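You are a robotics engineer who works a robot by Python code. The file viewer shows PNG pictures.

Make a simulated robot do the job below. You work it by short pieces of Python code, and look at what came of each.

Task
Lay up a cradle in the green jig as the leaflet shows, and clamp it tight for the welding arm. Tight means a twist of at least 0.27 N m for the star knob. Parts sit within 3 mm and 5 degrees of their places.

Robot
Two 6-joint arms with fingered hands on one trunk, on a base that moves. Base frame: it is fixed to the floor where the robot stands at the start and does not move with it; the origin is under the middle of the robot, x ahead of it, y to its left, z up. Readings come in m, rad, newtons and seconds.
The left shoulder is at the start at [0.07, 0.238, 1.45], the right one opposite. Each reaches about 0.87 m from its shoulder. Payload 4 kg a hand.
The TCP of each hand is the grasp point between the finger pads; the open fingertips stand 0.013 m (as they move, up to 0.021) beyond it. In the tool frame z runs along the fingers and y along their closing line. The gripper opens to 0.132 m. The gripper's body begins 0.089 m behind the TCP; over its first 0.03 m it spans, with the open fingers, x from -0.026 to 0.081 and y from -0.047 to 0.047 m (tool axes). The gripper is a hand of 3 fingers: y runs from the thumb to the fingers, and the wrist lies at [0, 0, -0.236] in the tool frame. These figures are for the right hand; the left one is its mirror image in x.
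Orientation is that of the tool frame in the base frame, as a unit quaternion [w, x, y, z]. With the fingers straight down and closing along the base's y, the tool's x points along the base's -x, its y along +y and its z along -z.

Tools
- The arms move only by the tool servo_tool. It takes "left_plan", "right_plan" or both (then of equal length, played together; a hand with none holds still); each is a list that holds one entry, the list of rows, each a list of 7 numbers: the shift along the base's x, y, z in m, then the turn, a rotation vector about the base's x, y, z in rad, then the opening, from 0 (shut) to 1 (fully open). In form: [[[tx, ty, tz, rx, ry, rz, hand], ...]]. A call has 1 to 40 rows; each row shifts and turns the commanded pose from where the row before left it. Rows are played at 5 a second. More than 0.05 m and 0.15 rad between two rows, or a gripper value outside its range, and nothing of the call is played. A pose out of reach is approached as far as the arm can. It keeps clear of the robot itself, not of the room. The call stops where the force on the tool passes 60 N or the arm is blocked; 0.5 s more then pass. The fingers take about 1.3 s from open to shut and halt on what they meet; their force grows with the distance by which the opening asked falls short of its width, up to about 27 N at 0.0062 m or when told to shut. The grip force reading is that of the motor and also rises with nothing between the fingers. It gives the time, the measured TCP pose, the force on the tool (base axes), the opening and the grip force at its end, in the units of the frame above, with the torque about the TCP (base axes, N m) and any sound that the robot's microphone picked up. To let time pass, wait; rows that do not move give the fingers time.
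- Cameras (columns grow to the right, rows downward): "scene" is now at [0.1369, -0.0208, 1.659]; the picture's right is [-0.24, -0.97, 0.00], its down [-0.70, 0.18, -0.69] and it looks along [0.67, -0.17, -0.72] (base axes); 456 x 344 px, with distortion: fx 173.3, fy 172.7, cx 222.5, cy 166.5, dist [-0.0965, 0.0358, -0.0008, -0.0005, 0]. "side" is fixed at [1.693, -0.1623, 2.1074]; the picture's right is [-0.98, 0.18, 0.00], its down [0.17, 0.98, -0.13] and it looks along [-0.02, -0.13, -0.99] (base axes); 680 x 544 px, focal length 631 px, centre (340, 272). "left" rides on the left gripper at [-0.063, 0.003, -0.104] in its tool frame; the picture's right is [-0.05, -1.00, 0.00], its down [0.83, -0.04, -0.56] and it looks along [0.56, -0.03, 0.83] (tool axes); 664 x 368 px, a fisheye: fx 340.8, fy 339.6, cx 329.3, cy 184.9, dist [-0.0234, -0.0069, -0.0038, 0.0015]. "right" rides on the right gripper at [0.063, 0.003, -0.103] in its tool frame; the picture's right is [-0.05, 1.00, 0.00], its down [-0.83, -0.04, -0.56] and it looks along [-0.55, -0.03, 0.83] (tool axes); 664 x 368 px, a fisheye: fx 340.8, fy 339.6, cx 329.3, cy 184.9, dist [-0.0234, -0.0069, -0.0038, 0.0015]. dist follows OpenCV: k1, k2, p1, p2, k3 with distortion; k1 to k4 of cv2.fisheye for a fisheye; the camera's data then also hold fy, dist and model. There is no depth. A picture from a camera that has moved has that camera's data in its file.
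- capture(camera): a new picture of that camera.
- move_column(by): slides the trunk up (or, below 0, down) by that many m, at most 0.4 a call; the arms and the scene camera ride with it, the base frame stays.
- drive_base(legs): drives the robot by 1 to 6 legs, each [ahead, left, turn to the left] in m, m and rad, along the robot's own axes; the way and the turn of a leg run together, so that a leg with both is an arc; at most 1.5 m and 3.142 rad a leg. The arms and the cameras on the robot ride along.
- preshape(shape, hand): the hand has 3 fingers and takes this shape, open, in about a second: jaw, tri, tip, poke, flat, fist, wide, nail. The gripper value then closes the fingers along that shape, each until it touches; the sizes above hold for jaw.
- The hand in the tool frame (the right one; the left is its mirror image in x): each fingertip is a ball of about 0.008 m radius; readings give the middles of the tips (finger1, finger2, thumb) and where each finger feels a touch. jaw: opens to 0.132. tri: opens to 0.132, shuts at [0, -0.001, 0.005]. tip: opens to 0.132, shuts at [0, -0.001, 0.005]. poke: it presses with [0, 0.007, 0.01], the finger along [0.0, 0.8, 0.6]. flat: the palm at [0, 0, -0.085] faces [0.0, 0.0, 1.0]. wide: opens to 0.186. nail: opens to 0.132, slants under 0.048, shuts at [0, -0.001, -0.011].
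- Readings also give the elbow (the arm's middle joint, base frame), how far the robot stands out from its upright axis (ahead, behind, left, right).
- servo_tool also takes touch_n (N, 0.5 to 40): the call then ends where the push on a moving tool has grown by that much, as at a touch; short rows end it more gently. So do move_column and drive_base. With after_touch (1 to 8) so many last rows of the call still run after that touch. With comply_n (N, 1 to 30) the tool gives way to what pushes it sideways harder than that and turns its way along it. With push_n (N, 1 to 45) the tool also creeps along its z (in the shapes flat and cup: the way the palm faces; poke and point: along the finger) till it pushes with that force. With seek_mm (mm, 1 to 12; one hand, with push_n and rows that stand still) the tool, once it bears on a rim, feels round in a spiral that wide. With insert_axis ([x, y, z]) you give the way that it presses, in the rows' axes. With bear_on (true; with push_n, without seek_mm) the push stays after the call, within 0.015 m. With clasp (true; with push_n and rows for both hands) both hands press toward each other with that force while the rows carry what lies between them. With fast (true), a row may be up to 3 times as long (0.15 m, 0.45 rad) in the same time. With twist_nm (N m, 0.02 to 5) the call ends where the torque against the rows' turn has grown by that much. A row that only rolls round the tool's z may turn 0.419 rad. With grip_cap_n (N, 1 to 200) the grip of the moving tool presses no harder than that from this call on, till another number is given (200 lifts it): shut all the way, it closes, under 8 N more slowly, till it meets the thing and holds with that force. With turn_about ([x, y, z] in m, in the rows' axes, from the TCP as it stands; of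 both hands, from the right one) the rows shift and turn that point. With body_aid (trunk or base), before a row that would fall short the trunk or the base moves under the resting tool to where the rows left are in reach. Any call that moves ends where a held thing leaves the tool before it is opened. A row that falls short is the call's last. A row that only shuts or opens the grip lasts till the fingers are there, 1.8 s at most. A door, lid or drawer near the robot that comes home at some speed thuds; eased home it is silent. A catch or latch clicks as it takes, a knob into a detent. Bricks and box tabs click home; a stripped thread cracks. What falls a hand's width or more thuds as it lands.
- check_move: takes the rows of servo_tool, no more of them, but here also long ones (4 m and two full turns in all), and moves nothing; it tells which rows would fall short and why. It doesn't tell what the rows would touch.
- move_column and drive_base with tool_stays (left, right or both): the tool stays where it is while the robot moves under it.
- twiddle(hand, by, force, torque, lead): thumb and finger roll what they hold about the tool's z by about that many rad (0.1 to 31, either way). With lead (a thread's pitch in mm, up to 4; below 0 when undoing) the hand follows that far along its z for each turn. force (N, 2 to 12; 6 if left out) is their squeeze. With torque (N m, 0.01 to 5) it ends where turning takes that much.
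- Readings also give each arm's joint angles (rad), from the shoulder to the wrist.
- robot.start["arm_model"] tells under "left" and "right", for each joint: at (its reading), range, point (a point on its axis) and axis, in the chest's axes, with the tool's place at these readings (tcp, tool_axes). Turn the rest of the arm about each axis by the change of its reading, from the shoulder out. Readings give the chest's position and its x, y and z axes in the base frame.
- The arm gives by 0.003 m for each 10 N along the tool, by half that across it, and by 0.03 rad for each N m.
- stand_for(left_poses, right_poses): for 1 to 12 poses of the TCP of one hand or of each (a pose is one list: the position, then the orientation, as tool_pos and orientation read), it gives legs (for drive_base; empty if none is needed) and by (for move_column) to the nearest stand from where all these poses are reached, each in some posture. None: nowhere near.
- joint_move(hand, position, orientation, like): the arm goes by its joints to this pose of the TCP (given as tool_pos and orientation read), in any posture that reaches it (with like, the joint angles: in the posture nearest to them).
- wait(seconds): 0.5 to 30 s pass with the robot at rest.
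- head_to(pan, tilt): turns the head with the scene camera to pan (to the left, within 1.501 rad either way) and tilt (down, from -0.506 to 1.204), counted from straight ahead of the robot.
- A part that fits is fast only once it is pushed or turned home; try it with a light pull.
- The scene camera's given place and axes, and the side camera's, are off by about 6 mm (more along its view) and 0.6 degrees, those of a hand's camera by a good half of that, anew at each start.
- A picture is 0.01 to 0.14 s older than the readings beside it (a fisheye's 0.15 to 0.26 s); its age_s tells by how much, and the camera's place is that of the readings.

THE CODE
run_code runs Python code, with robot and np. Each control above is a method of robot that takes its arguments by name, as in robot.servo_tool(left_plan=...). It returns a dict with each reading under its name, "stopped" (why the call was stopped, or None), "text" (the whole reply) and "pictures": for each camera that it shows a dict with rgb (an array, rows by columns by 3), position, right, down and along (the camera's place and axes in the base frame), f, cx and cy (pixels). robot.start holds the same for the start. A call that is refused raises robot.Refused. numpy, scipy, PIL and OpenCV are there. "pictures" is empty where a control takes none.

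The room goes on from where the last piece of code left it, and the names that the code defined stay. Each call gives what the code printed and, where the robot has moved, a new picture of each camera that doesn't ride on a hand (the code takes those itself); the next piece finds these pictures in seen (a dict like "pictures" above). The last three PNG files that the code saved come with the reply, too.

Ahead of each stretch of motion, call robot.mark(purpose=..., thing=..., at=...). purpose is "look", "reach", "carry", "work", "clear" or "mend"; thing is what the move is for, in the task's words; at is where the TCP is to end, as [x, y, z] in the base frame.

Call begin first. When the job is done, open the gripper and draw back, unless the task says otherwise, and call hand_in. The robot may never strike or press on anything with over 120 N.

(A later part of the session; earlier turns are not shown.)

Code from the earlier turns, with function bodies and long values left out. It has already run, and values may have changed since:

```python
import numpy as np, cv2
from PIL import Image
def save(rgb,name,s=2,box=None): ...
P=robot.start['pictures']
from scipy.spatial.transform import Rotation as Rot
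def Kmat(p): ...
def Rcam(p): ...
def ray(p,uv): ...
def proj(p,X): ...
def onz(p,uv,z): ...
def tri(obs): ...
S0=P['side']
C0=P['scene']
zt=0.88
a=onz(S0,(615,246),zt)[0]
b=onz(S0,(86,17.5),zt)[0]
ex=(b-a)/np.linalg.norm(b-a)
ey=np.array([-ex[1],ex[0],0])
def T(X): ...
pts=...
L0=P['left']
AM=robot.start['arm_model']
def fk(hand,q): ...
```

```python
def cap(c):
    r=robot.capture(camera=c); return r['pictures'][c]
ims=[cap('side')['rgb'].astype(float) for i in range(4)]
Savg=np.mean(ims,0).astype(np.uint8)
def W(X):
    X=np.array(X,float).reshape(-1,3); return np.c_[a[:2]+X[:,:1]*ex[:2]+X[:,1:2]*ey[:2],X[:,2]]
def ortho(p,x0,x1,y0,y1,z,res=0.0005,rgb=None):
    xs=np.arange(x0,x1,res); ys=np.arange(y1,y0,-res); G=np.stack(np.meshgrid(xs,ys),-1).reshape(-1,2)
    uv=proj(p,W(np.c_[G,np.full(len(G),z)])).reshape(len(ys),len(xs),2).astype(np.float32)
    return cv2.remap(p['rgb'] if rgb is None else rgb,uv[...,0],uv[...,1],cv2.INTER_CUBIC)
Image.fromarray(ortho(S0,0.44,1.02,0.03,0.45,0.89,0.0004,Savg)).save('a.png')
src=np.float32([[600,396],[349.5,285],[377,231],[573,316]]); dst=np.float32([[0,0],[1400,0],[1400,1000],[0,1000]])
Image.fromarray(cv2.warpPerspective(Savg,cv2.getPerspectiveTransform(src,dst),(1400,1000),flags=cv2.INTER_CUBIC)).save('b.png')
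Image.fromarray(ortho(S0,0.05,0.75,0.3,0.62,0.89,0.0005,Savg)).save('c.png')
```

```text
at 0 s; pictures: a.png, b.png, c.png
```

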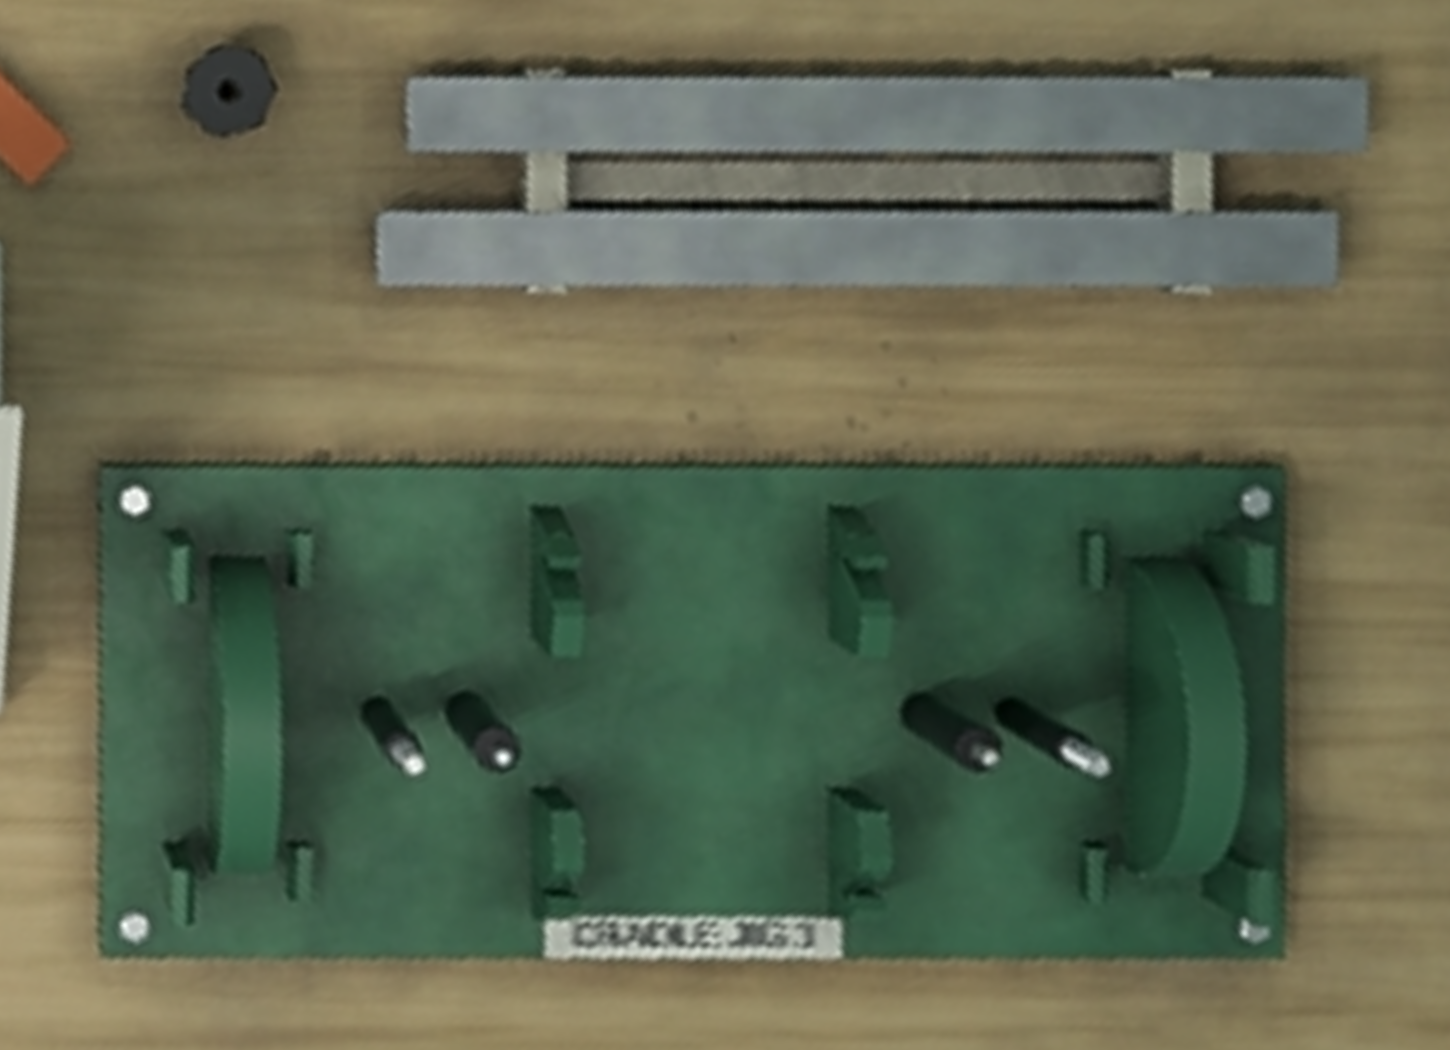

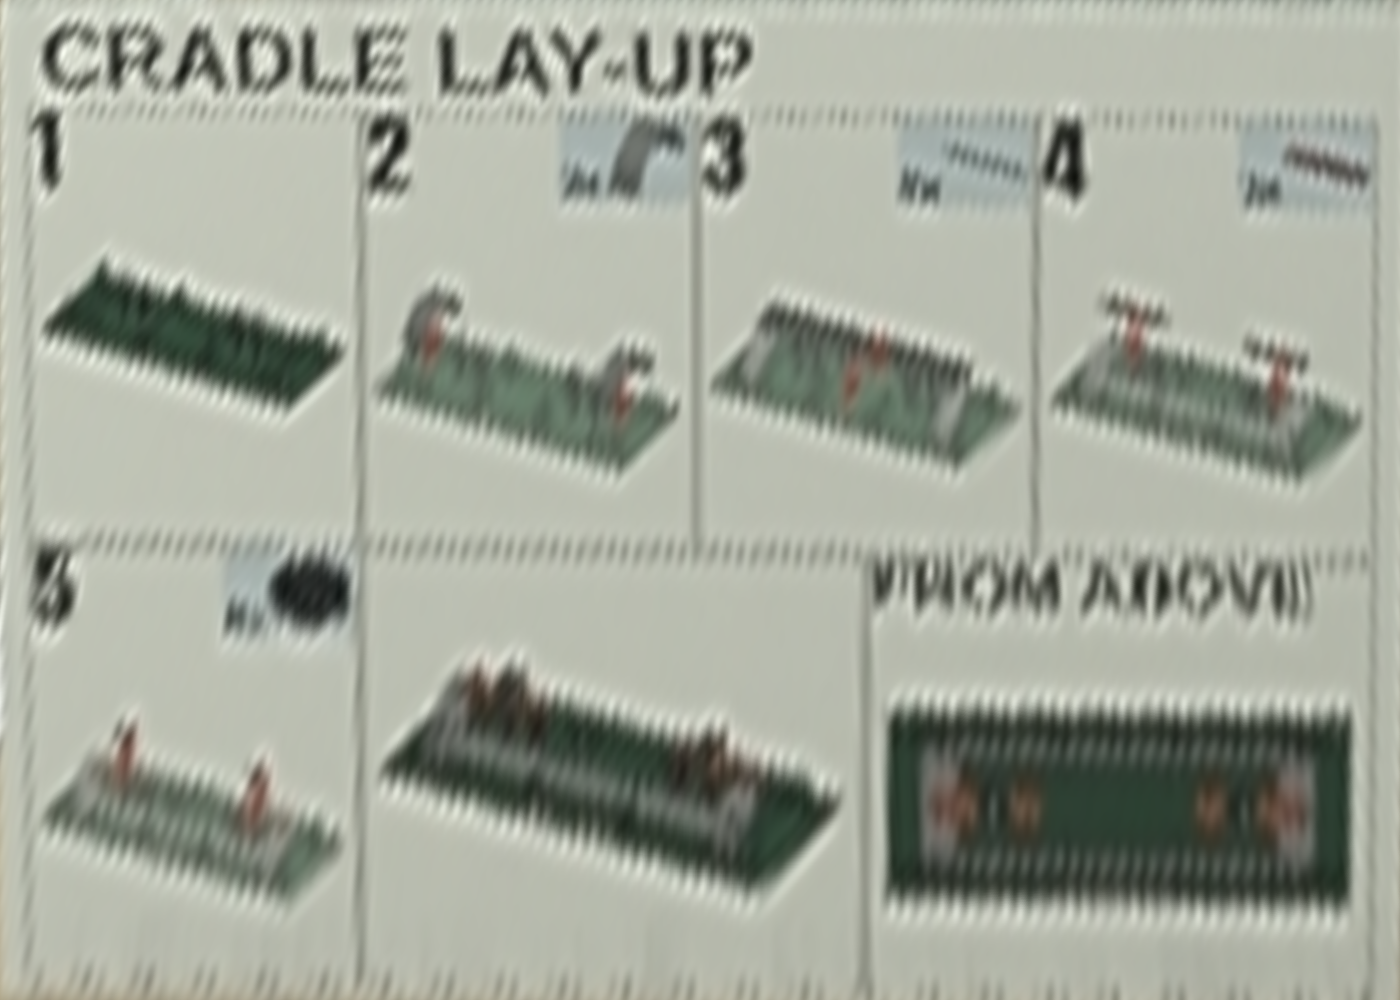

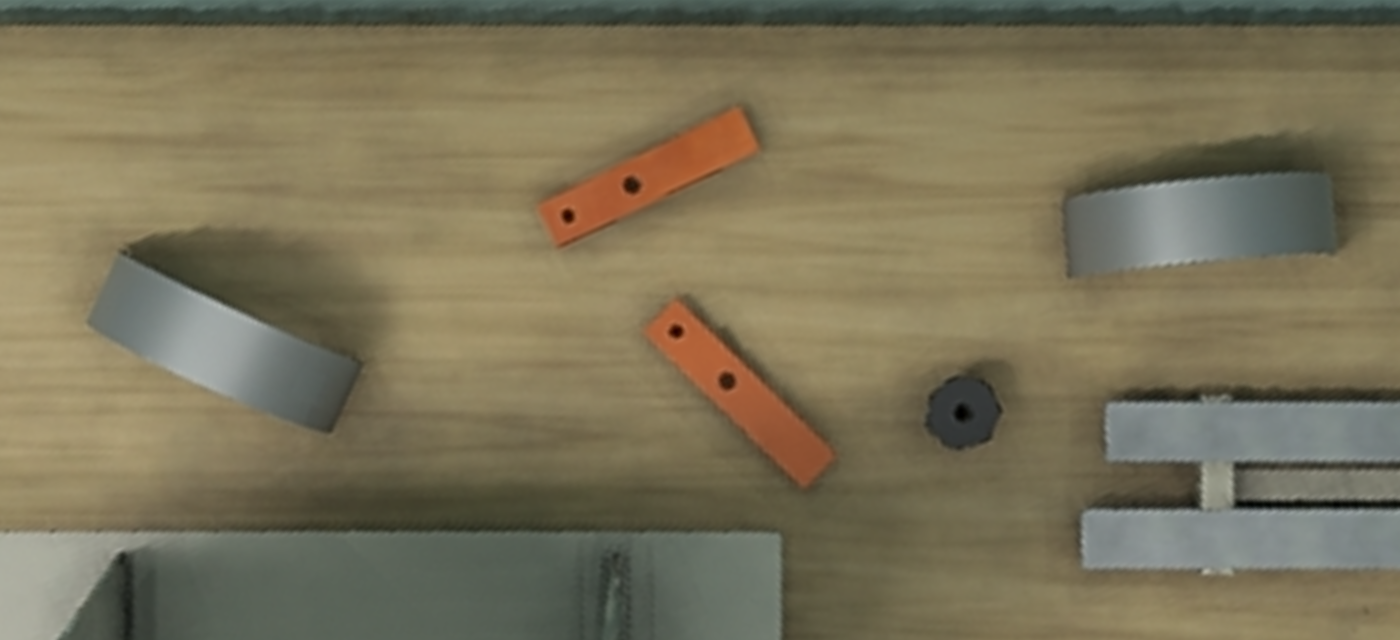

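```python
from scipy.optimize import least_squares
TH=np.arctan2(ex[1],ex[0])   # table x in base frame
RT=Rot.from_rotvec([0,0,TH]).as_matrix()
def Rz(t): return Rot.from_rotvec([0,0,t]).as_matrix()
def Rx(t): return Rot.from_rotvec([t,0,0]).as_matrix()
def Ry(t): return Rot.from_rotvec([0,t,0]).as_matrix()
Rdown=np.array([[-1,0,0],[0,1,0],[0,0,-1.]])
def rod(ax,t):
    K=np.array([[0,-ax[2],ax[1]],[ax[2],0,-ax[0]],[-ax[1],ax[0],0]]); return np.eye(3)+np.sin(t)*K+(1-np.cos(t))*K@K
AX={h:[np.array(x)/max(np.linalg.norm(x),1e-9) for x in AM[h]['axis']] for h in('left','right')}
PT={h:np.array(AM[h]['point']) for h in('left','right')}
def fk(hand,q):
    m=AM[hand]; R=np.eye(3); t=np.zeros(3); pts=[];axs=[]
    for i in range(7):
        p=PT[hand][i]; pts.append(R@p+t); axs.append(R@AX[hand][i])
        if i==2: continue
        Ri=rod(AX[hand][i],q[i]-m['at'][i]); t=R@(p-Ri@p)+t; R=R@Ri
    return R@np.array(m['tcp'])+t, R@np.array(m['tool_axes']).T, np.array(pts),np.array(axs)
IDX=[0,1,3,4,5,6]
def ik(hand,p,R,q0):
    q=np.array(q0,float); rg=np.array(AM[hand]['range'])
    for it in range(60):
        t,Rq,pts,axs=fk(hand,q)
        e=np.r_[p-t,0.2*Rot.from_matrix(R@Rq.T).as_rotvec()]
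        if np.linalg.norm(e)<2e-4: return q,True
        J=np.array([np.r_[np.cross(axs[i],t-pts[i]),0.2*axs[i]] for i in IDX]).T
        dq=J.T@np.linalg.solve(J@J.T+1e-4*np.eye(6),e); dq*=min(1,0.4/np.abs(dq).max())
        q[IDX]+=dq; q=np.clip(q,rg[:,0],rg[:,1])
    return q,False
# leaflet as point cloud in table frame
uu,vv=np.meshgrid(np.linspace(0.025,0.442,43),np.linspace(0,1,30))
LEAF=np.c_[uu.ravel(),0.165+0.147*vv.ravel(),0.89+0.262*vv.ravel()]
def segd(Pc,A,B):
    d=B-A; t=np.clip((Pc-A)@d/(d@d),0,1); return np.linalg.norm(Pc-A-t[:,None]*d,axis=1).min()
def evalpose(hand,stand,p,R,q0=None):
    x,y,hd,zc=stand; Rb=Rz(hd); o=np.array([x,y,zc])+Rb@[0.003,0.003,0]
    pc=Rb.T@(np.array(p)-o); Rc=Rb.T@R
    if q0 is None:
        q0=[0.5,0.1,0,1.2,0,-1.7,0]
        Rq=fk(hand,q0)[1]; ang=Rot.from_matrix(Rq.T@Rc).as_rotvec()[2]
        q0[6]=np.clip(ang*np.sign(fk(hand,q0)[3][6]@Rq[:,2]),-2.9,2.9)
    q,ok=ik(hand,pc,Rc,q0)
    t,Rq,pts,axs=fk(hand,q); pts=pts@Rb.T+o; t=Rb@t+o; Rw=Rb@Rq
    el=pts[3]; wr=pts[5]; f0=pts[4]+(pts[4]-wr)*0.45
    cam=t+Rw@np.array([-0.063 if hand=='left' else 0.063,0,-0.105])
    cl=min(segd(LEAF,pts[1],el)-0.06,segd(LEAF,f0,wr+(f0-wr)*0.5)-0.05,segd(LEAF,pts[4],wr)-0.04,segd(LEAF,wr,t-0.09*Rw[:,2])-0.05,segd(LEAF,cam,cam-0.03*Rw[:,2])-0.03)
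    return ok,q,cl,el
def Rg(yaw): # closing line y_tool at angle yaw from table +y
    return Rz(yaw)@Rdown
d=np.radians
tasks={'bow1':((0.163,0.452,0.915),-24),'bow2':((0.65,0.508,0.915),5),'strap1':((0.42,0.423,0.888),-45),'strap2':((0.375,0.532,0.888),26),'knob2':((0.532,0.413,0.895),0),'knob1':((0.097,0.10,0.895),0),
'barA':((0.783,0.35,0.905),0),'barB':((0.795,0.405,0.905),0),'fL':((0.535,0.165,0.95),90),'fR':((0.9,0.165,0.95),90),'mid':((0.717,0.165,0.95),0),'studL':((0.59,0.165,1.0),0),'studR':((0.845,0.165,1.0),0)}
for st in [(0.3,-0.12,d(90),1.49),(0.3,-0.15,d(60),1.49),(0.45,-0.15,d(45),1.49),(0.6,-0.1,d(90),1.49),(0.75,-0.1,d(90),1.49),(0.8,-0.1,d(70),1.49),(0.65,-0.12,d(120),1.49)]:
    print('stand',np.round(st,2))
    for h in('left','right'):
        s=''
        for k,(p,yw) in tasks.items():
            ok,q,cl,el=evalpose(h,st,p,Rg(d(yw)))
            if ok: s+=f' {k}:{cl:.3f}'
        print('  ',h,s)
```

```text
stand [ 0.3  -0.12  1.57  1.49]
   left  bow1:-0.015 knob1:0.053
   right  strap1:-0.035 knob2:0.050 barA:0.262 barB:0.245 fL:0.069 fR:0.414 mid:0.197 studL:0.105
stand [ 0.3  -0.15  1.05  1.49]
   left  bow1:-0.036 strap1:-0.032 knob1:0.053
   right  fR:0.392 mid:0.197 studR:0.326
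stand [ 0.45 -0.15  0.79  1.49]
   left  bow1:0.060 strap1:-0.045 strap2:-0.007 knob2:-0.040 barA:0.146 fL:0.067
   right  fR:0.393
stand [ 0.6  -0.1   1.57  1.49]
   left  bow1:-0.010 strap1:-0.038 knob2:0.026 knob1:0.053
   right  barA:0.262 barB:0.290 fR:0.414 studR:0.326
stand [ 0.75 -0.1   1.57  1.49]
   left  strap1:-0.037 knob2:0.048 knob1:0.053 fL:0.067
   right  barB:0.290
stand [ 0.8  -0.1   1.22  1.49]
   left  bow2:0.105 strap1:-0.029 knob2:0.013 knob1:0.053 barA:0.249 barB:0.236 fL:0.067 studL:0.127
   right 
stand [ 0.65 -0.12  2.09  1.49]
   left  knob1:0.053
   right  bow2:0.230 knob2:0.087 barA:0.262 barB:0.290 fR:0.414 mid:0.197 studR:0.326
at 0 s; pictures: none, as the robot has not moved
```

```python
import itertools,time
def colfree(st):
    x,y,hd,_=st; Rb=Rz(hd)[:2,:2]
    col=np.array([[-0.04,0.12],[-0.04,-0.12],[-0.235,0.2],[-0.235,-0.2]])@Rb.T+[x,y]
    base=np.array([[0.25,0.23],[0.25,-0.23],[-0.24,0.23],[-0.24,-0.23]])@Rb.T+[x,y]
    sh=np.array([[0.07,0.31],[0.07,-0.31],[-0.15,0.36],[-0.15,-0.36]])@Rb.T+[x,y]
    if col[:2,1].max()>-0.05: return False
    if sh[:,0].max()>1.16 or base[:,0].max()>1.1: return False
    for leg in([0.03,0.04],[-0.05,0.04],[1.13,0.04]):
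        l=Rb.T@(np.array(leg)-[x,y])
        if abs(l[0])<0.31 and abs(l[1])<0.29: return False
    return True
t0=time.time()
res={}
for name,hand in [('strap1','right'),('strap1','left'),('bow1','left'),('bow1','right')]:
    out=[]
    p,yw=tasks[name]
    for x in np.arange(0.1,0.9,0.1):
      for y in(-0.1,-0.16,-0.24):
        for hd in ((30,45,60,75,90) if hand=='left' else (90,105,120,135,150)):
            st=(x,y,d(hd),1.49)
            if not colfree(st): continue
            sh=np.array([x,y])+Rz(d(hd))[:2,:2]@[0.07,0.238 if hand=='left' else -0.238]
            if np.hypot(*(sh-p[:2]))>0.55: continue
            ok,q,cl,el=evalpose(hand,st,p,Rg(d(yw)))
            if ok: out.append((round(cl,3),round(x,2),y,hd,q.round(2).tolist()))
    out.sort(reverse=True); print(name,hand); [print('  ',o) for o in out[:7]]
print(time.time()-t0)
```

```text
strap1 right
   (np.float64(0.048), np.float64(0.3), -0.16, 150, [-0.78, 1.08, 0.0, 1.49, 1.15, -0.76, 1.73])
   (np.float64(0.042), np.float64(0.4), -0.16, 150, [-0.45, 0.86, 0.0, 1.51, 0.88, -1.08, 1.78])
   (np.float64(0.038), np.float64(0.5), -0.16, 150, [-0.13, 0.62, 0.0, 1.42, 0.63, -1.32, 1.74])
   (np.float64(0.035), np.float64(0.6), -0.16, 150, [0.16, 0.4, 0.0, 1.21, 0.4, -1.4, 1.69])
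   (np.float64(0.032), np.float64(0.7), -0.16, 150, [0.48, 0.24, 0.0, 0.83, 0.22, -1.33, 1.67])
   (np.float64(0.021), np.float64(0.3), -0.24, 150, [-0.47, 1.0, 0.0, 1.16, 1.24, -0.92, 1.39])
   (np.float64(0.02), np.float64(0.4), -0.24, 150, [-0.19, 0.84, 0.0, 1.17, 0.94, -1.13, 1.51])
strap1 left
   (np.float64(0.052), np.float64(0.7), -0.16, 30, [-1.14, 1.17, 0.0, 1.28, 1.83, -0.41, -0.45])
   (np.float64(0.052), np.float64(0.6), -0.16, 30, [-0.97, 1.17, 0.0, 1.46, 1.33, -0.56, 0.07])
   (np.float64(0.033), np.float64(0.5), -0.16, 30, [-0.65, 0.99, 0.0, 1.53, 1.02, -0.9, 0.22])
   (np.float64(0.024), np.float64(0.7), -0.24, 30, [-0.73, 1.07, 0.0, 0.9, 1.77, -0.73, -0.69])
   (np.float64(0.024), np.float64(0.6), -0.24, 30, [-0.63, 1.07, 0.0, 1.12, 1.43, -0.8, -0.29])
   (np.float64(0.018), np.float64(0.7), -0.16, 45, [-0.61, 1.04, 0.0, 1.31, 1.22, -0.86, -0.29])
   (np.float64(0.007), np.float64(0.5), -0.24, 30, [-0.38, 0.94, 0.0, 1.21, 1.1, -1.0, -0.09])
bow1 left
   (np.float64(0.088), np.float64(0.3), -0.16, 30, [-0.93, 1.27, 0.0, 1.5, 1.37, -0.63, 0.51])
   (np.float64(0.061), np.float64(0.4), -0.24, 30, [-0.71, 1.15, 0.0, 0.98, 1.72, -0.78, -0.18])
   (np.float64(0.059), np.float64(0.5), -0.16, 45, [-0.68, 1.16, 0.0, 1.18, 1.5, -0.8, -0.14])
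   (np.float64(0.054), np.float64(0.6), -0.16, 45, [-0.61, 1.11, 0.0, 0.82, 1.74, -0.84, -0.6])
   (np.float64(0.051), np.float64(0.3), -0.24, 30, [-0.51, 1.1, 0.0, 1.14, 1.37, -0.92, 0.14])
   (np.float64(0.05), np.float64(0.5), -0.24, 30, [-0.59, 1.07, 0.0, 0.58, 1.9, -0.88, -0.64])
   (np.float64(0.04), np.float64(0.4), -0.16, 45, [-0.49, 1.05, 0.0, 1.36, 1.16, -0.99, 0.15])
bow1 right
   (np.float64(0.016), np.float64(0.3), -0.24, 135, [0.85, 0.25, 0.0, 0.27, 0.18, -1.14, 0.94])
   (np.float64(0.006), np.float64(0.4), -0.16, 135, [0.75, 0.05, 0.0, 0.5, 0.04, -1.25, 1.16])
   (np.float64(-0.01), np.float64(0.3), -0.24, 150, [0.34, 0.58, 0.0, 0.89, 0.56, -1.34, 1.11])
   (np.float64(-0.017), np.float64(0.2), -0.24, 135, [0.47, 0.43, 0.0, 0.83, 0.39, -1.36, 0.92])
   (np.float64(-0.019), np.float64(0.3), -0.16, 150, [0.08, 0.55, 0.0, 1.31, 0.56, -1.43, 1.33])
   (np.float64(-0.021), np.float64(0.4), -0.16, 150, [0.38, 0.35, 0.0, 1.02, 0.33, -1.43, 1.28])
   (np.float64(-0.031), np.float64(0.3), -0.16, 135, [0.41, 0.2, 0.0, 1.04, 0.19, -1.46, 1.1])
1.7959678173065186
at 0 s; pictures: none, as the robot has not moved
```

```python
def margin(hand,q):
    rg=np.array(AM[hand]['range']); m=np.minimum(q-rg[:,0],rg[:,1]-q); return m[[0,1,3,4,5]].min()
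def evalside(st,p,R,hand='left'):
    best=None
    for q0 in ([-0.5,1.0,0,1.3,1.2,-0.8,0],[0.3,0.3,0,1.3,0.3,-1.6,0]):
        q0=np.array(q0,float)
        Rq=fk(hand,q0)[1]; Rc=Rz(st[2]).T@R; M=Rq.T@Rc; ang=np.arctan2(M[1,0]-M[0,1],M[0,0]+M[1,1])
        q0[6]=np.clip(ang*np.sign(fk(hand,q0)[3][6]@Rq[:,2]),-2.9,2.9)
        r=evalpose(hand,st,p,R,q0)
        if r[0]: return r
    return r
out=[]
for x in np.arange(0.4,0.71,0.05):
  for y in(-0.16,-0.19,-0.22):
    for hd in (15,22,30,38):
        st=(x,y,d(hd),1.49)
        if not colfree(st): continue
        rr={k:evalside(st,p,Rg(d(yw))) for k,(p,yw) in tasks.items()}
        bad=[k for k,r in rr.items() if not r[0]]
        cl=min(r[2] for r in rr.values() if r[0]); kk=min(rr,key=lambda k:rr[k][2] if rr[k][0] else 9)
        mg=min(margin('left',r[1]) for r in rr.values() if r[0])
        out.append((len(bad),-round(float(cl),3),kk,round(float(mg),2),round(float(x),2),y,hd,bad))
out.sort(); [print(o) for o in out[:30]]
```

```text
(1, -0.01, 'bow2', 0.01, 0.55, -0.16, 30, ['knob1'])
(1, -0.004, 'knob2', 0.12, 0.55, -0.19, 30, ['knob1'])
(1, 0.015, 'knob2', 0.09, 0.5, -0.19, 30, ['knob1'])
(1, 0.019, 'knob2', 0.18, 0.5, -0.22, 30, ['knob1'])
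(2, -0.046, 'bow2', 0.1, 0.55, -0.19, 22, ['knob1', 'fL'])
(2, -0.028, 'bow2', 0.13, 0.5, -0.16, 22, ['bow1', 'knob1'])
(2, -0.027, 'bow2', 0.04, 0.6, -0.16, 30, ['knob1', 'fL'])
(2, -0.018, 'knob2', 0.16, 0.5, -0.22, 22, ['knob1', 'fL'])
(2, -0.012, 'knob2', 0.16, 0.45, -0.16, 22, ['bow1', 'knob1'])
(2, -0.005, 'knob2', 0.21, 0.45, -0.19, 22, ['bow1', 'knob1'])
(2, 0.002, 'knob2', 0.1, 0.45, -0.22, 22, ['knob1', 'fL'])
(2, 0.002, 'knob2', 0.17, 0.55, -0.22, 30, ['knob1', 'fL'])
(2, 0.009, 'knob2', 0.15, 0.4, -0.16, 22, ['bow1', 'knob1'])
(2, 0.011, 'knob2', 0.0, 0.5, -0.16, 30, ['bow1', 'knob1'])
(2, 0.014, 'knob2', 0.01, 0.6, -0.19, 38, ['knob1', 'studR'])
(2, 0.027, 'knob2', 0.05, 0.55, -0.22, 38, ['strap2', 'knob1'])
(2, 0.029, 'knob2', 0.01, 0.45, -0.16, 30, ['bow1', 'knob1'])
(2, 0.031, 'knob2', 0.07, 0.45, -0.19, 30, ['knob1', 'barB'])
(3, -0.051, 'barA', 0.03, 0.55, -0.16, 22, ['bow1', 'knob1', 'fL'])
(3, -0.05, 'knob2', 0.11, 0.5, -0.22, 15, ['bow1', 'knob1', 'fL'])
(3, -0.047, 'barA', 0.02, 0.5, -0.19, 15, ['bow1', 'knob1', 'fL'])
(3, -0.042, 'barA', 0.09, 0.45, -0.16, 15, ['bow1', 'knob1', 'fL'])
(3, -0.042, 'bow2', 0.16, 0.45, -0.19, 15, ['bow1', 'knob1', 'fL'])
(3, -0.034, 'knob2', 0.18, 0.45, -0.22, 15, ['bow1', 'knob1', 'fL'])
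(3, -0.027, 'knob2', 0.16, 0.5, -0.19, 22, ['bow1', 'knob1', 'fL'])
(3, -0.026, 'knob2', 0.1, 0.6, -0.19, 30, ['bow1', 'knob1', 'fL'])
(3, -0.022, 'knob2', 0.23, 0.4, -0.19, 15, ['bow1', 'knob1', 'fL'])
(3, -0.004, 'knob2', 0.04, 0.65, -0.19, 38, ['bow1', 'knob1', 'fL'])
(3, 0.011, 'knob2', 0.1, 0.6, -0.16, 38, ['knob1', 'fR', 'studR'])
(3, 0.013, 'knob2', 0.16, 0.4, -0.19, 22, ['bow1', 'knob1', 'barB'])
at 0 s; pictures: none, as the robot has not moved
```

```python
for st in [(0.45,-0.19,d(30),1.49),(0.55,-0.19,d(30),1.49),(0.62,-0.19,d(30),1.49),(0.68,-0.19,d(30),1.49),(0.62,-0.17,d(35),1.49),(0.68,-0.17,d(35),1.49),(0.62,-0.24,d(35),1.49),(0.72,-0.17,d(45),1.49)]:
    print('stand',np.round(st,2),colfree(st))
    for k,(p,yw) in tasks.items():
        r=evalside(st,p,Rg(d(yw))); r2=evalside(st,np.array(p)+[0,0,0.07],Rg(d(yw)))
        print('   ',k.ljust(7),r[0],r2[0],'cl %.3f %.3f'%(r[2],r2[2]),r[1].round(2),'el',r[3].round(2))
```

```text
0.79] el [0.48 0.27 1.27]
    strap1  True False cl 0.044 0.132 [-0.91  1.15  0.    1.32  1.48 -0.6  -0.15] el [0.34 0.26 1.39]
    strap2  True True cl 0.055 0.137 [-0.22  0.98  0.    0.51  1.48 -0.95  0.4 ] el [0.42 0.28 1.31]
    knob2   True False cl 0.034 0.141 [-0.65  1.04  0.    1.48  1.1  -0.88  0.95] el [0.36 0.25 1.34]
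    knob1   False False cl 0.101 0.179 [-0.96  0.97  0.    2.26 -2.86 -2.01  3.  ] el [0.31 0.22 1.36]
    barA    True True cl 0.091 0.070 [ 0.    0.39  0.    1.48  0.39 -1.49  1.01] el [0.52 0.17 1.19]
    barB    True True cl 0.095 0.073 [ 0.15  0.43  0.    1.26  0.43 -1.45  0.92] el [0.56 0.21 1.21]
    fL      False False cl 0.069 0.134 [-1.15  0.87  0.    2.26  0.38 -1.01  3.  ] el [0.28 0.18 1.38]
    fR      True True cl 0.275 0.294 [ 0.01 -0.23  0.    1.67 -0.23 -1.69  2.59] el [0.63 0.01 1.18]
    mid     True True cl 0.188 0.185 [-0.49  0.1   0.    2.13  0.09 -1.64  1.1 ] el [0.44 0.02 1.2 ]
    studL   True False cl 0.127 0.139 [-1.02  0.92  0.    2.42  0.45 -1.24  1.73] el [0.3  0.2  1.36]
    studR   True False cl 0.264 0.283 [-0.12 -0.21  0.    1.98 -0.22 -1.86  0.96] el [ 0.59 -0.01  1.18]
stand [ 0.68 -0.19  0.52  1.49] True
    bow1    False False cl 0.010 0.051 [-0.55  0.9   0.    0.03  2.17 -1.1  -1.16] el [0.43 0.23 1.3 ]
    bow2    True True cl 0.068 0.133 [-0.16  0.91  0.    1.14  1.01 -1.16  0.76] el [0.49 0.27 1.29]
    strap1  True False cl 0.044 0.168 [-1.    1.15  0.    1.21  1.75 -0.53 -0.44] el [0.39 0.26 1.39]
    strap2  False True cl 0.052 0.126 [ 0.04  0.95  0.    0.04  1.49 -0.99  0.01] el [0.52 0.3  1.31]
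    knob2   True False cl 0.054 0.124 [-0.86  1.15  0.    1.45  1.29 -0.68  0.87] el [0.41 0.27 1.38]
    knob1   False False cl 0.176 0.190 [-1.15  1.43  0.    2.51 -2.53 -2.01  2.82] el [0.43 0.31 1.44]
    barA    True True cl 0.087 0.063 [-0.18  0.54  0.    1.6   0.54 -1.42  1.06] el [0.52 0.19 1.21]
    barB    True True cl 0.090 0.069 [-0.02  0.56  0.    1.39  0.57 -1.4   0.95] el [0.55 0.21 1.22]
    fL      False False cl 0.127 0.186 [-1.15  1.13  0.    2.32  0.14 -0.91  3.  ] el [0.38 0.25 1.41]
    fR      True True cl 0.281 0.298 [-0.15 -0.17  0.    1.86 -0.17 -1.7   2.57] el [ 0.63 -0.    1.17]
    mid     True True cl 0.175 0.153 [-0.68  0.31  0.    2.21  0.24 -1.51  1.23] el [0.42 0.05 1.23]
    studL   False False cl 0.206 0.166 [-1.15  1.69  0.    2.46  0.15 -0.86  2.62] el [0.5  0.35 1.48]
    studR   True False cl 0.258 0.267 [-0.28 -0.09  0.    2.14 -0.09 -1.86  1.  ] el [ 0.58 -0.    1.18]
stand [ 0.62 -0.17  0.61  1.49] True
    bow1    True False cl 0.052 0.190 [-0.6   1.02  0.    0.38  2.04 -0.91 -0.99] el [0.32 0.25 1.33]
    bow2    True True cl 0.022 0.046 [ 0.11  0.67  0.    1.14  0.68 -1.35  0.78] el [0.47 0.26 1.24]
    strap1  True False cl 0.038 0.057 [-0.79  1.1   0.    1.4   1.27 -0.72 -0.05] el [0.31 0.25 1.37]
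    strap2  True True cl 0.053 0.135 [-0.26  0.98  0.    0.74  1.35 -0.96  0.58] el [0.37 0.27 1.31]
    knob2   True True cl 0.012 0.085 [-0.51  0.92  0.    1.54  0.93 -1.04  0.93] el [0.34 0.24 1.31]
    knob1   False False cl -0.002 0.145 [-0.57  0.71  0.    1.67 -2.86 -2.01  2.98] el [0.33 0.18 1.27]
    barA    True True cl 0.107 0.093 [ 0.06  0.24  0.    1.47  0.24 -1.53  0.94] el [0.53 0.16 1.18]
    barB    True True cl 0.104 0.089 [ 0.21  0.3   0.    1.26  0.29 -1.48  0.87] el [0.56 0.2  1.2 ]
    fL      True False cl 0.067 0.100 [-1.03  0.64  0.    2.28  0.34 -1.18  2.97] el [0.26 0.11 1.33]
    fR      True False cl 0.301 0.306 [ 0.02 -0.39  0.    1.62 -0.39 -1.63  2.51] el [ 0.64 -0.01  1.19]
    mid     True True cl 0.221 0.243 [-0.46 -0.12  0.    2.11 -0.11 -1.65  0.9 ] el [ 0.47 -0.03  1.19]
    studL   True False cl 0.127 0.101 [-0.88  0.53  0.    2.43  0.33 -1.49  1.35] el [0.29 0.09 1.29]
    studR   False False cl 0.305 0.304 [-0.12 -0.4   0.    1.93 -0.42 -1.79  0.81] el [ 0.61 -0.04  1.19]
stand [ 0.68 -0.17  0.61  1.49] True
    bow1    False False cl 0.024 0.088 [-0.41  0.94  0.    0.03  2.02 -1.08 -1.19] el [0.41 0.25 1.31]
    bow2    True True cl 0.043 0.088 [-0.06  0.8   0.    1.2   0.85 -1.26  0.77] el [0.48 0.27 1.27]
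    strap1  True False cl 0.042 0.088 [-0.92  1.15  0.    1.31  1.51 -0.59 -0.27] el [0.36 0.26 1.39]
    strap2  True True cl 0.054 0.133 [-0.17  0.97  0.    0.46  1.45 -0.96  0.29] el [0.45 0.28 1.31]
    knob2   True False cl 0.037 0.081 [-0.71  1.06  0.    1.51  1.11 -0.84  0.89] el [0.37 0.25 1.35]
    knob1   False False cl 0.152 0.175 [-1.15  1.3   0.    2.51 -1.83 -1.7   2.95] el [0.37 0.28 1.43]
    barA    True True cl 0.101 0.079 [-0.1   0.38  0.    1.6   0.38 -1.5   0.97] el [0.53 0.16 1.19]
    barB    True True cl 0.099 0.077 [ 0.05  0.42  0.    1.4   0.42 -1.47  0.89] el [0.56 0.2  1.2 ]
    fL      False False cl 0.101 0.151 [-1.15  0.95  0.    2.28  0.28 -0.92  3.  ] el [0.32 0.19 1.39]
    fR      True False cl 0.317 0.336 [-0.14 -0.34  0.    1.81 -0.34 -1.66  2.45] el [ 0.65 -0.03  1.19]
    mid     True True cl 0.209 0.213 [-0.62  0.08  0.    2.2   0.06 -1.58  1.01] el [ 0.45 -0.01  1.21]
    studL   False False cl 0.137 0.138 [-1.15  1.08  0.    2.45  0.37 -1.09  1.83] el [0.33 0.22 1.4 ]
    studR   True False cl 0.316 0.336 [-0.27 -0.33  0.    2.1  -0.33 -1.81  0.79] el [ 0.62 -0.05  1.19]
stand [ 0.62 -0.24  0.61  1.49] True
    bow1    False False cl 0.009 0.082 [-0.53  1.01  0.    0.43  1.93 -1.03 -0.84] el [0.33 0.19 1.33]
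    bow2    True True cl 0.087 0.071 [ 0.47  0.64  0.    0.62  0.6  -1.25  0.51] el [0.55 0.24 1.27]
    strap1  True False cl 0.012 0.060 [-0.47  1.01  0.    1.09  1.29 -0.91 -0.34] el [0.34 0.19 1.33]
    strap2  False True cl 0.018 0.078 [ 0.05  0.91  0.    0.49  1.2  -1.09  0.41] el [0.43 0.23 1.3 ]
    knob2   True True cl -0.001 0.071 [-0.27  0.88  0.    1.26  0.98 -1.11  0.69] el [0.38 0.18 1.29]
    knob1   False False cl 0.174 0.183 [-1.15  1.64  0.    2.43 -1.27 -1.94  3.  ] el [0.38 0.28 1.47]
    barA    True True cl 0.139 0.123 [ 0.22  0.33  0.    1.23  0.33 -1.47  0.85] el [0.56 0.14 1.2 ]
    barB    True True cl 0.151 0.131 [ 0.41  0.36  0.    0.93  0.33 -1.38  0.74] el [0.6  0.17 1.23]
    fL      False False cl 0.069 0.124 [-0.99  1.01  0.    2.18  0.57 -1.03  3.  ] el [0.28 0.15 1.37]
    fR      True True cl 0.294 0.307 [ 0.15 -0.19  0.    1.52 -0.19 -1.67  2.54] el [ 0.64 -0.01  1.18]
    mid     True True cl 0.197 0.192 [-0.33  0.17  0.    2.01  0.16 -1.68  1.03] el [ 0.45 -0.    1.18]
    studL   True False cl 0.127 0.171 [-0.84  1.01  0.    2.32  0.64 -1.27  1.61] el [0.3  0.16 1.35]
    studR   True False cl 0.277 0.287 [ 0.02 -0.14  0.    1.84 -0.15 -1.86  0.92] el [ 0.6  -0.02  1.17]
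stand [ 0.72 -0.17  0.79  1.49] True
    bow1    False False cl 0.013 0.075 [-0.46  1.02  0.    0.43  1.86 -1.05 -0.98] el [0.37 0.21 1.33]
    bow2    True True cl 0.052 0.050 [ 0.17  0.63  0.    1.1   0.63 -1.36  0.6 ] el [0.52 0.23 1.24]
    strap1  True False cl 0.017 0.069 [-0.59  1.04  0.    1.24  1.28 -0.85 -0.39] el [0.36 0.2  1.34]
    strap2  False True cl 0.052 0.086 [ 0.39  0.88  0.    0.09  1.02 -0.98  0.07] el [0.5  0.3  1.31]
    knob2   True True cl 0.004 0.083 [-0.43  0.9   0.    1.45  0.95 -1.07  0.68] el [0.38 0.19 1.3 ]
    knob1   False False cl 0.122 0.105 [-1.14  1.31  0.    2.29  0.8   1.76  0.03] el [0.33 0.22 1.43]
    barA    True True cl 0.150 0.135 [-0.01  0.23  0.    1.55  0.23 -1.55  0.78] el [0.57 0.12 1.18]
    barB    True True cl 0.144 0.129 [ 0.16  0.27  0.    1.34  0.27 -1.51  0.72] el [0.59 0.17 1.19]
    fL      False False cl 0.074 0.135 [-1.15  1.02  0.    2.24  0.41 -0.92  3.  ] el [0.31 0.14 1.39]
    fR      False False cl 0.351 0.351 [-0.18 -0.4   0.    1.8  -0.48 -1.6   2.25] el [ 0.67 -0.06  1.19]
    mid     True True cl 0.235 0.245 [-0.58 -0.01  0.    2.18 -0.01 -1.6   0.78] el [ 0.49 -0.06  1.21]
    studL   True False cl 0.127 0.133 [-1.08  1.03  0.    2.42  0.46 -1.16  1.57] el [0.31 0.15 1.39]
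    studR   False False cl 0.337 0.307 [-0.3  -0.4   0.    2.09 -0.49 -1.73  0.54] el [ 0.65 -0.08  1.2 ]
at 0 s; pictures: none, as the robot has not moved
```

```python
E0=np.array([0.0308,0,-0.3205]); F0=np.array([-0.029,0,-0.3155])
def aik(hand,pc,Rc,q6ref=0.):
    s=1 if hand=='left' else -1
    S=np.array([0.0658,0.2377*s,0.0006]); w=pc-0.2363*Rc[:,2]-S; D=np.linalg.norm(w)
    l1=np.linalg.norm(E0); l2=np.linalg.norm(F0); c=(D*D-l1*l1-l2*l2)/(2*l1*l2)
    if abs(c)>1: return None
    q3=np.arccos(c)+np.arctan2(E0[0],-E0[2])-np.arctan2(F0[0],-F0[2])
    R3=rod([0,-1,0],q3); v=E0+R3@F0
    sl=s*w[1]/(-v[2])
    if abs(sl)>1: return None
    q1=np.arcsin(sl); R1=rod([s,0,0],q1); u=R1@v
    q0=np.arctan2(w[0],-w[2])-np.arctan2(u[0],-u[2]); q0=(q0+np.pi)%(2*np.pi)-np.pi
    R01=rod([0,-1,0],q0)@R1; Rf=R01@R3
    M=Rf.T@Rc@np.array([[0,1,0],[1,0,0],[0,0,-1.]])  # = Rz(s*q4) Ry(-q5) Rz(s*q6)
    be=np.arccos(np.clip(M[2,2],-1,1)); al=np.arctan2(M[1,2],M[0,2]); ga=np.arctan2(M[2,1],-M[2,0])
    q=np.array([q0,q1,0,q3,s*al,-be,s*ga])
    el=S+R01@E0; wr=S+w; fa=Rf[:,2]
    return q,S,el,wr,fa
for h in('left','right'):
    q=np.array(AM[h]['at']); t,Rq,_,_=fk(h,q); print(q,aik(h,t,Rq)[0])
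q=np.array([-0.5,1,0,1.3,1.2,-0.8,0.4])
for h in('left','right'): t,Rq,_,_=fk(h,q); print(aik(h,t,Rq)[0])
```

```text
[ 0.3281 -0.1946  0.0002  1.6734 -0.2044 -1.9972  1.5492] [ 0.3284 -0.1948  0.      1.673  -0.2044 -1.9943  1.5493]
[ 0.606  -0.1014  0.      1.2535 -0.0869 -1.859  -1.5378] [ 0.6061 -0.1018  0.      1.2532 -0.0875 -1.856  -1.5377]
[-0.5017  1.0027  0.      1.2992  1.2057 -0.7961  0.3972]
[-0.502   1.0028  0.      1.3006  1.2044 -0.7961  0.399 ]
at 0 s; pictures: none, as the robot has not moved
```

```python
LEAFs=LEAF[(uu.ravel()>0.43)|(uu.ravel()<0.03)|(vv.ravel()>0.99)|((np.arange(len(LEAF))%3==0)&(vv.ravel()>0.5))]
RG=np.array(AM['left']['range'])
def ev(hand,st,p,R):
    x,y,hd,zc=st; Rb=Rz(hd); o=np.array([x,y,zc])+Rb@[0.003,0.003,0]; p=np.array(p,float)
    r=aik(hand,Rb.T@(p-o),Rb.T@R)
    if r is None: return None
    q,S,el,wr,fa=r
    mg=min(np.minimum(q-RG[:,0],RG[:,1]-q)[[0,1,4,5]].min(),RG[3,1]-q[3],q[3]-0.3)
    S=Rb@S+o;el=Rb@el+o;wr=Rb@wr+o;fa=Rb@fa
    cl=min(segd(LEAFs,S,el)-0.06,segd(LEAFs,wr+0.32*fa,wr+0.15*fa)-0.05,segd(LEAFs,wr+0.15*fa,wr)-0.04,segd(LEAFs,wr,p-0.09*R[:,2])-0.05)
    return mg,cl,q,el
T2={'bow1':[((0.163,0.452,z)) for z in(0.915,0.95)],'bow2':[((0.65,0.508,z)) for z in(0.915,0.97)],'strap1':[(0.42,0.423,z) for z in(0.888,0.92)],'strap2':[(0.375,0.532,z) for z in(0.888,0.92)],
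'knob2':[(0.532,0.413,z) for z in(0.895,0.95)],'knob1':[(0.097,0.10,z) for z in(0.895,0.96)],'bars':[(0.783,0.35,0.905),(0.795,0.405,0.905),(0.79,0.35,1.02),(0.717,0.12,1.0),(0.717,0.12,0.93)],
'fL':[(0.535,0.165,z) for z in(0.945,1.01)],'fR':[(0.9,0.165,z) for z in(0.945,1.01)],'sL':[(0.58,0.165,z) for z in(0.96,1.03)],'sR':[(0.855,0.165,z) for z in(0.96,1.03)]}
t0=time.time(); DB={}
for x in np.arange(0.15,0.86,0.05):
  for y in(-0.08,-0.12,-0.16,-0.2,-0.26):
    for hd in range(15,166,10):
      for zc in(1.49,):
        st=(round(float(x),2),y,d(hd),zc)
        if not colfree(st): continue
        for h in('left','right'):
            ok=set()
            for k,ps in T2.items():
                good=True
                for p in ps:
                    r=ev(h,st,p,Rdown)
                    if r is None or r[0]<0.06 or r[1]<0.025: good=False;break
                if good: ok.add(k)
            DB[(st[0],y,hd,zc,h)]=ok
print(time.time()-t0,len(DB))
def q_(need,h=None,n=14):
    o=[k for k,v in DB.items() if set(need)<=v and (h is None or k[4]==h)]; print(need,len(o),[(k[0],k[1],k[2],k[4][0]) for k in o[:n]])
for need in(['bow1','fL'],['bow1','fR'],['bow1'],['bow2','fR','bars'],['bow2','fL'],['strap1','sL'],['strap1','sR'],['strap2','sL'],['strap2','sR'],['strap1','strap2'],['knob1','sL'],['knob1','sR'],['knob2','sR'],['knob2','sL']): q_(need,n=25)
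best=sorted(DB.items(),key=lambda kv:-len(kv[1]))[:12]
for k,v in best: print(k,sorted(v))
```

```text
4.805515289306641 1332
['bow1', 'fL'] 22 [(0.15, -0.26, 15, 'l'), (0.2, -0.26, 25, 'l'), (0.25, -0.26, 25, 'l'), (0.3, -0.2, 35, 'l'), (0.3, -0.26, 25, 'l'), (0.35, -0.2, 35, 'l'), (0.35, -0.26, 25, 'l'), (0.35, -0.26, 35, 'l'), (0.4, -0.26, 25, 'l'), (0.4, -0.26, 35, 'l'), (0.45, -0.2, 45, 'l'), (0.45, -0.26, 25, 'l'), (0.45, -0.26, 35, 'l'), (0.5, -0.16, 45, 'l'), (0.5, -0.2, 45, 'l'), (0.55, -0.16, 45, 'l'), (0.55, -0.2, 35, 'l'), (0.55, -0.2, 45, 'l'), (0.6, -0.12, 55, 'l'), (0.6, -0.16, 45, 'l'), (0.6, -0.2, 45, 'l'), (0.65, -0.16, 55, 'l')]
['bow1', 'fR'] 1 [(0.45, -0.26, 25, 'l')]
['bow1'] 38 [(0.15, -0.26, 15, 'l'), (0.2, -0.26, 25, 'l'), (0.25, -0.16, 35, 'l'), (0.25, -0.2, 35, 'l'), (0.25, -0.26, 25, 'l'), (0.3, -0.16, 35, 'l'), (0.3, -0.16, 165, 'r'), (0.3, -0.2, 35, 'l'), (0.3, -0.2, 165, 'r'), (0.3, -0.26, 25, 'l'), (0.35, -0.12, 45, 'l'), (0.35, -0.16, 165, 'r'), (0.35, -0.2, 35, 'l'), (0.35, -0.2, 165, 'r'), (0.35, -0.26, 25, 'l'), (0.35, -0.26, 35, 'l'), (0.4, -0.12, 45, 'l'), (0.4, -0.16, 45, 'l'), (0.4, -0.26, 25, 'l'), (0.4, -0.26, 35, 'l'), (0.45, -0.16, 45, 'l'), (0.45, -0.2, 45, 'l'), (0.45, -0.26, 25, 'l'), (0.45, -0.26, 35, 'l'), (0.5, -0.12, 55, 'l')]
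['bow2', 'fR', 'bars'] 23 [(0.4, -0.2, 15, 'l'), (0.45, -0.2, 15, 'l'), (0.45, -0.2, 25, 'l'), (0.5, -0.2, 15, 'l'), (0.5, -0.2, 25, 'l'), (0.5, -0.26, 15, 'l'), (0.55, -0.2, 15, 'l'), (0.55, -0.2, 25, 'l'), (0.55, -0.26, 15, 'l'), (0.6, -0.16, 25, 'l'), (0.6, -0.2, 25, 'l'), (0.6, -0.26, 15, 'l'), (0.6, -0.26, 25, 'l'), (0.65, -0.16, 25, 'l'), (0.65, -0.2, 25, 'l'), (0.65, -0.2, 35, 'l'), (0.65, -0.26, 25, 'l'), (0.65, -0.26, 35, 'l'), (0.7, -0.2, 35, 'l'), (0.7, -0.26, 25, 'l'), (0.7, -0.26, 35, 'l'), (0.75, -0.2, 35, 'l'), (0.75, -0.26, 35, 'l')]
['bow2', 'fL'] 74 [(0.35, -0.08, 95, 'r'), (0.35, -0.16, 115, 'r'), (0.4, -0.12, 105, 'r'), (0.4, -0.16, 115, 'r'), (0.4, -0.16, 125, 'r'), (0.4, -0.2, 15, 'l'), (0.4, -0.2, 125, 'r'), (0.45, -0.12, 115, 'r'), (0.45, -0.16, 115, 'r'), (0.45, -0.16, 125, 'r'), (0.45, -0.2, 15, 'l'), (0.45, -0.2, 25, 'l'), (0.45, -0.2, 125, 'r'), (0.45, -0.2, 135, 'r'), (0.5, -0.16, 45, 'l'), (0.5, -0.16, 125, 'r'), (0.5, -0.16, 135, 'r'), (0.5, -0.2, 25, 'l'), (0.5, -0.2, 35, 'l'), (0.5, -0.2, 125, 'r'), (0.5, -0.2, 135, 'r'), (0.5, -0.2, 145, 'r'), (0.55, -0.16, 45, 'l'), (0.55, -0.16, 135, 'r'), (0.55, -0.16, 145, 'r')]
['strap1', 'sL'] 15 [(0.35, -0.2, 15, 'l'), (0.4, -0.2, 15, 'l'), (0.4, -0.26, 15, 'l'), (0.45, -0.16, 25, 'l'), (0.45, -0.2, 25, 'l'), (0.5, -0.2, 25, 'l'), (0.65, -0.16, 145, 'r'), (0.65, -0.2, 155, 'r'), (0.7, -0.16, 145, 'r'), (0.7, -0.16, 155, 'r'), (0.7, -0.2, 155, 'r'), (0.7, -0.2, 165, 'r'), (0.75, -0.16, 155, 'r'), (0.75, -0.16, 165, 'r'), (0.75, -0.2, 165, 'r')]
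['strap1', 'sR'] 10 [(0.35, -0.2, 15, 'l'), (0.4, -0.2, 15, 'l'), (0.4, -0.26, 15, 'l'), (0.45, -0.16, 25, 'l'), (0.45, -0.2, 25, 'l'), (0.45, -0.26, 15, 'l'), (0.5, -0.2, 25, 'l'), (0.65, -0.2, 35, 'l'), (0.65, -0.26, 25, 'l'), (0.75, -0.2, 35, 'l')]
['strap2', 'sL'] 13 [(0.25, -0.2, 25, 'l'), (0.3, -0.16, 25, 'l'), (0.35, -0.16, 25, 'l'), (0.35, -0.2, 15, 'l'), (0.4, -0.16, 25, 'l'), (0.4, -0.2, 15, 'l'), (0.45, -0.16, 25, 'l'), (0.45, -0.2, 15, 'l'), (0.45, -0.2, 25, 'l'), (0.5, -0.16, 35, 'l'), (0.5, -0.2, 25, 'l'), (0.5, -0.2, 35, 'l'), (0.55, -0.2, 35, 'l')]
['strap2', 'sR'] 17 [(0.3, -0.2, 15, 'l'), (0.35, -0.16, 25, 'l'), (0.35, -0.2, 15, 'l'), (0.35, -0.2, 25, 'l'), (0.4, -0.16, 25, 'l'), (0.4, -0.2, 15, 'l'), (0.4, -0.2, 25, 'l'), (0.45, -0.16, 15, 'l'), (0.45, -0.16, 25, 'l'), (0.45, -0.2, 15, 'l'), (0.45, -0.2, 25, 'l'), (0.5, -0.16, 25, 'l'), (0.5, -0.2, 25, 'l'), (0.55, -0.16, 25, 'l'), (0.55, -0.2, 25, 'l'), (0.6, -0.16, 25, 'l'), (0.65, -0.16, 25, 'l')]
['strap1', 'strap2'] 29 [(0.25, -0.2, 145, 'r'), (0.3, -0.16, 145, 'r'), (0.35, -0.16, 145, 'r'), (0.35, -0.16, 155, 'r'), (0.35, -0.2, 15, 'l'), (0.35, -0.2, 155, 'r'), (0.4, -0.16, 145, 'r'), (0.4, -0.16, 155, 'r'), (0.4, -0.2, 15, 'l'), (0.4, -0.2, 155, 'r'), (0.45, -0.16, 25, 'l'), (0.45, -0.16, 145, 'r'), (0.45, -0.16, 155, 'r'), (0.45, -0.16, 165, 'r'), (0.45, -0.2, 25, 'l'), (0.45, -0.2, 155, 'r'), (0.45, -0.2, 165, 'r'), (0.5, -0.16, 145, 'r'), (0.5, -0.16, 155, 'r'), (0.5, -0.16, 165, 'r'), (0.5, -0.2, 25, 'l'), (0.5, -0.2, 155, 'r'), (0.5, -0.2, 165, 'r'), (0.55, -0.16, 155, 'r'), (0.55, -0.16, 165, 'r')]
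['knob1', 'sL'] 3 [(0.15, -0.26, 35, 'l'), (0.75, -0.2, 85, 'l'), (0.8, -0.2, 75, 'l')]
['knob1', 'sR'] 0 []
['knob2', 'sR'] 10 [(0.3, -0.08, 75, 'r'), (0.35, -0.12, 85, 'r'), (0.4, -0.12, 85, 'r'), (0.45, -0.2, 15, 'l'), (0.5, -0.16, 95, 'r'), (0.55, -0.2, 25, 'l'), (0.6, -0.12, 105, 'r'), (0.6, -0.16, 105, 'r'), (0.65, -0.16, 115, 'r'), (0.75, -0.26, 35, 'l')]
['knob2', 'sL'] 72 [(0.3, -0.08, 75, 'r'), (0.35, -0.08, 85, 'r'), (0.35, -0.08, 95, 'r'), (0.35, -0.12, 85, 'r'), (0.35, -0.12, 95, 'r'), (0.35, -0.16, 95, 'r'), (0.35, -0.2, 105, 'r'), (0.35, -0.26, 115, 'r'), (0.4, -0.12, 95, 'r'), (0.4, -0.12, 105, 'r'), (0.4, -0.16, 95, 'r'), (0.4, -0.16, 105, 'r'), (0.4, -0.16, 115, 'r'), (0.4, -0.2, 105, 'r'), (0.4, -0.2, 115, 'r'), (0.4, -0.26, 115, 'r'), (0.45, -0.12, 105, 'r'), (0.45, -0.16, 105, 'r'), (0.45, -0.16, 115, 'r'), (0.45, -0.2, 15, 'l'), (0.45, -0.2, 115, 'r'), (0.45, -0.2, 125, 'r'), (0.45, -0.26, 115, 'r'), (0.45, -0.26, 125, 'r'), (0.5, -0.16, 115, 'r')]
(0.4, -0.2, 15, 1.49, 'left') ['bars', 'bow2', 'fL', 'fR', 'sL', 'sR', 'strap1', 'strap2']
(0.45, -0.2, 15, 1.49, 'left') ['bars', 'bow2', 'fL', 'fR', 'knob2', 'sL', 'sR', 'strap2']
(0.45, -0.2, 25, 1.49, 'left') ['bars', 'bow2', 'fL', 'fR', 'sL', 'sR', 'strap1', 'strap2']
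(0.5, -0.2, 25, 1.49, 'left') ['bars', 'bow2', 'fL', 'fR', 'sL', 'sR', 'strap1', 'strap2']
(0.45, -0.16, 25, 1.49, 'left') ['fL', 'fR', 'sL', 'sR', 'strap1', 'strap2']
(0.55, -0.2, 25, 1.49, 'left') ['bars', 'bow2', 'fR', 'knob2', 'sR', 'strap2']
(0.35, -0.12, 85, 1.49, 'right') ['bars', 'fR', 'knob2', 'sL', 'sR']
(0.35, -0.2, 15, 1.49, 'left') ['fL', 'sL', 'sR', 'strap1', 'strap2']
(0.4, -0.16, 25, 1.49, 'left') ['fL', 'fR', 'sL', 'sR', 'strap2']
(0.4, -0.26, 15, 1.49, 'left') ['fL', 'fR', 'sL', 'sR', 'strap1']
(0.45, -0.26, 25, 1.49, 'left') ['bow1', 'fL', 'fR', 'sL', 'sR']
(0.55, -0.2, 35, 1.49, 'left') ['bow1', 'bow2', 'fL', 'sL', 'strap2']
at 0 s; pictures: none, as the robot has not moved
```

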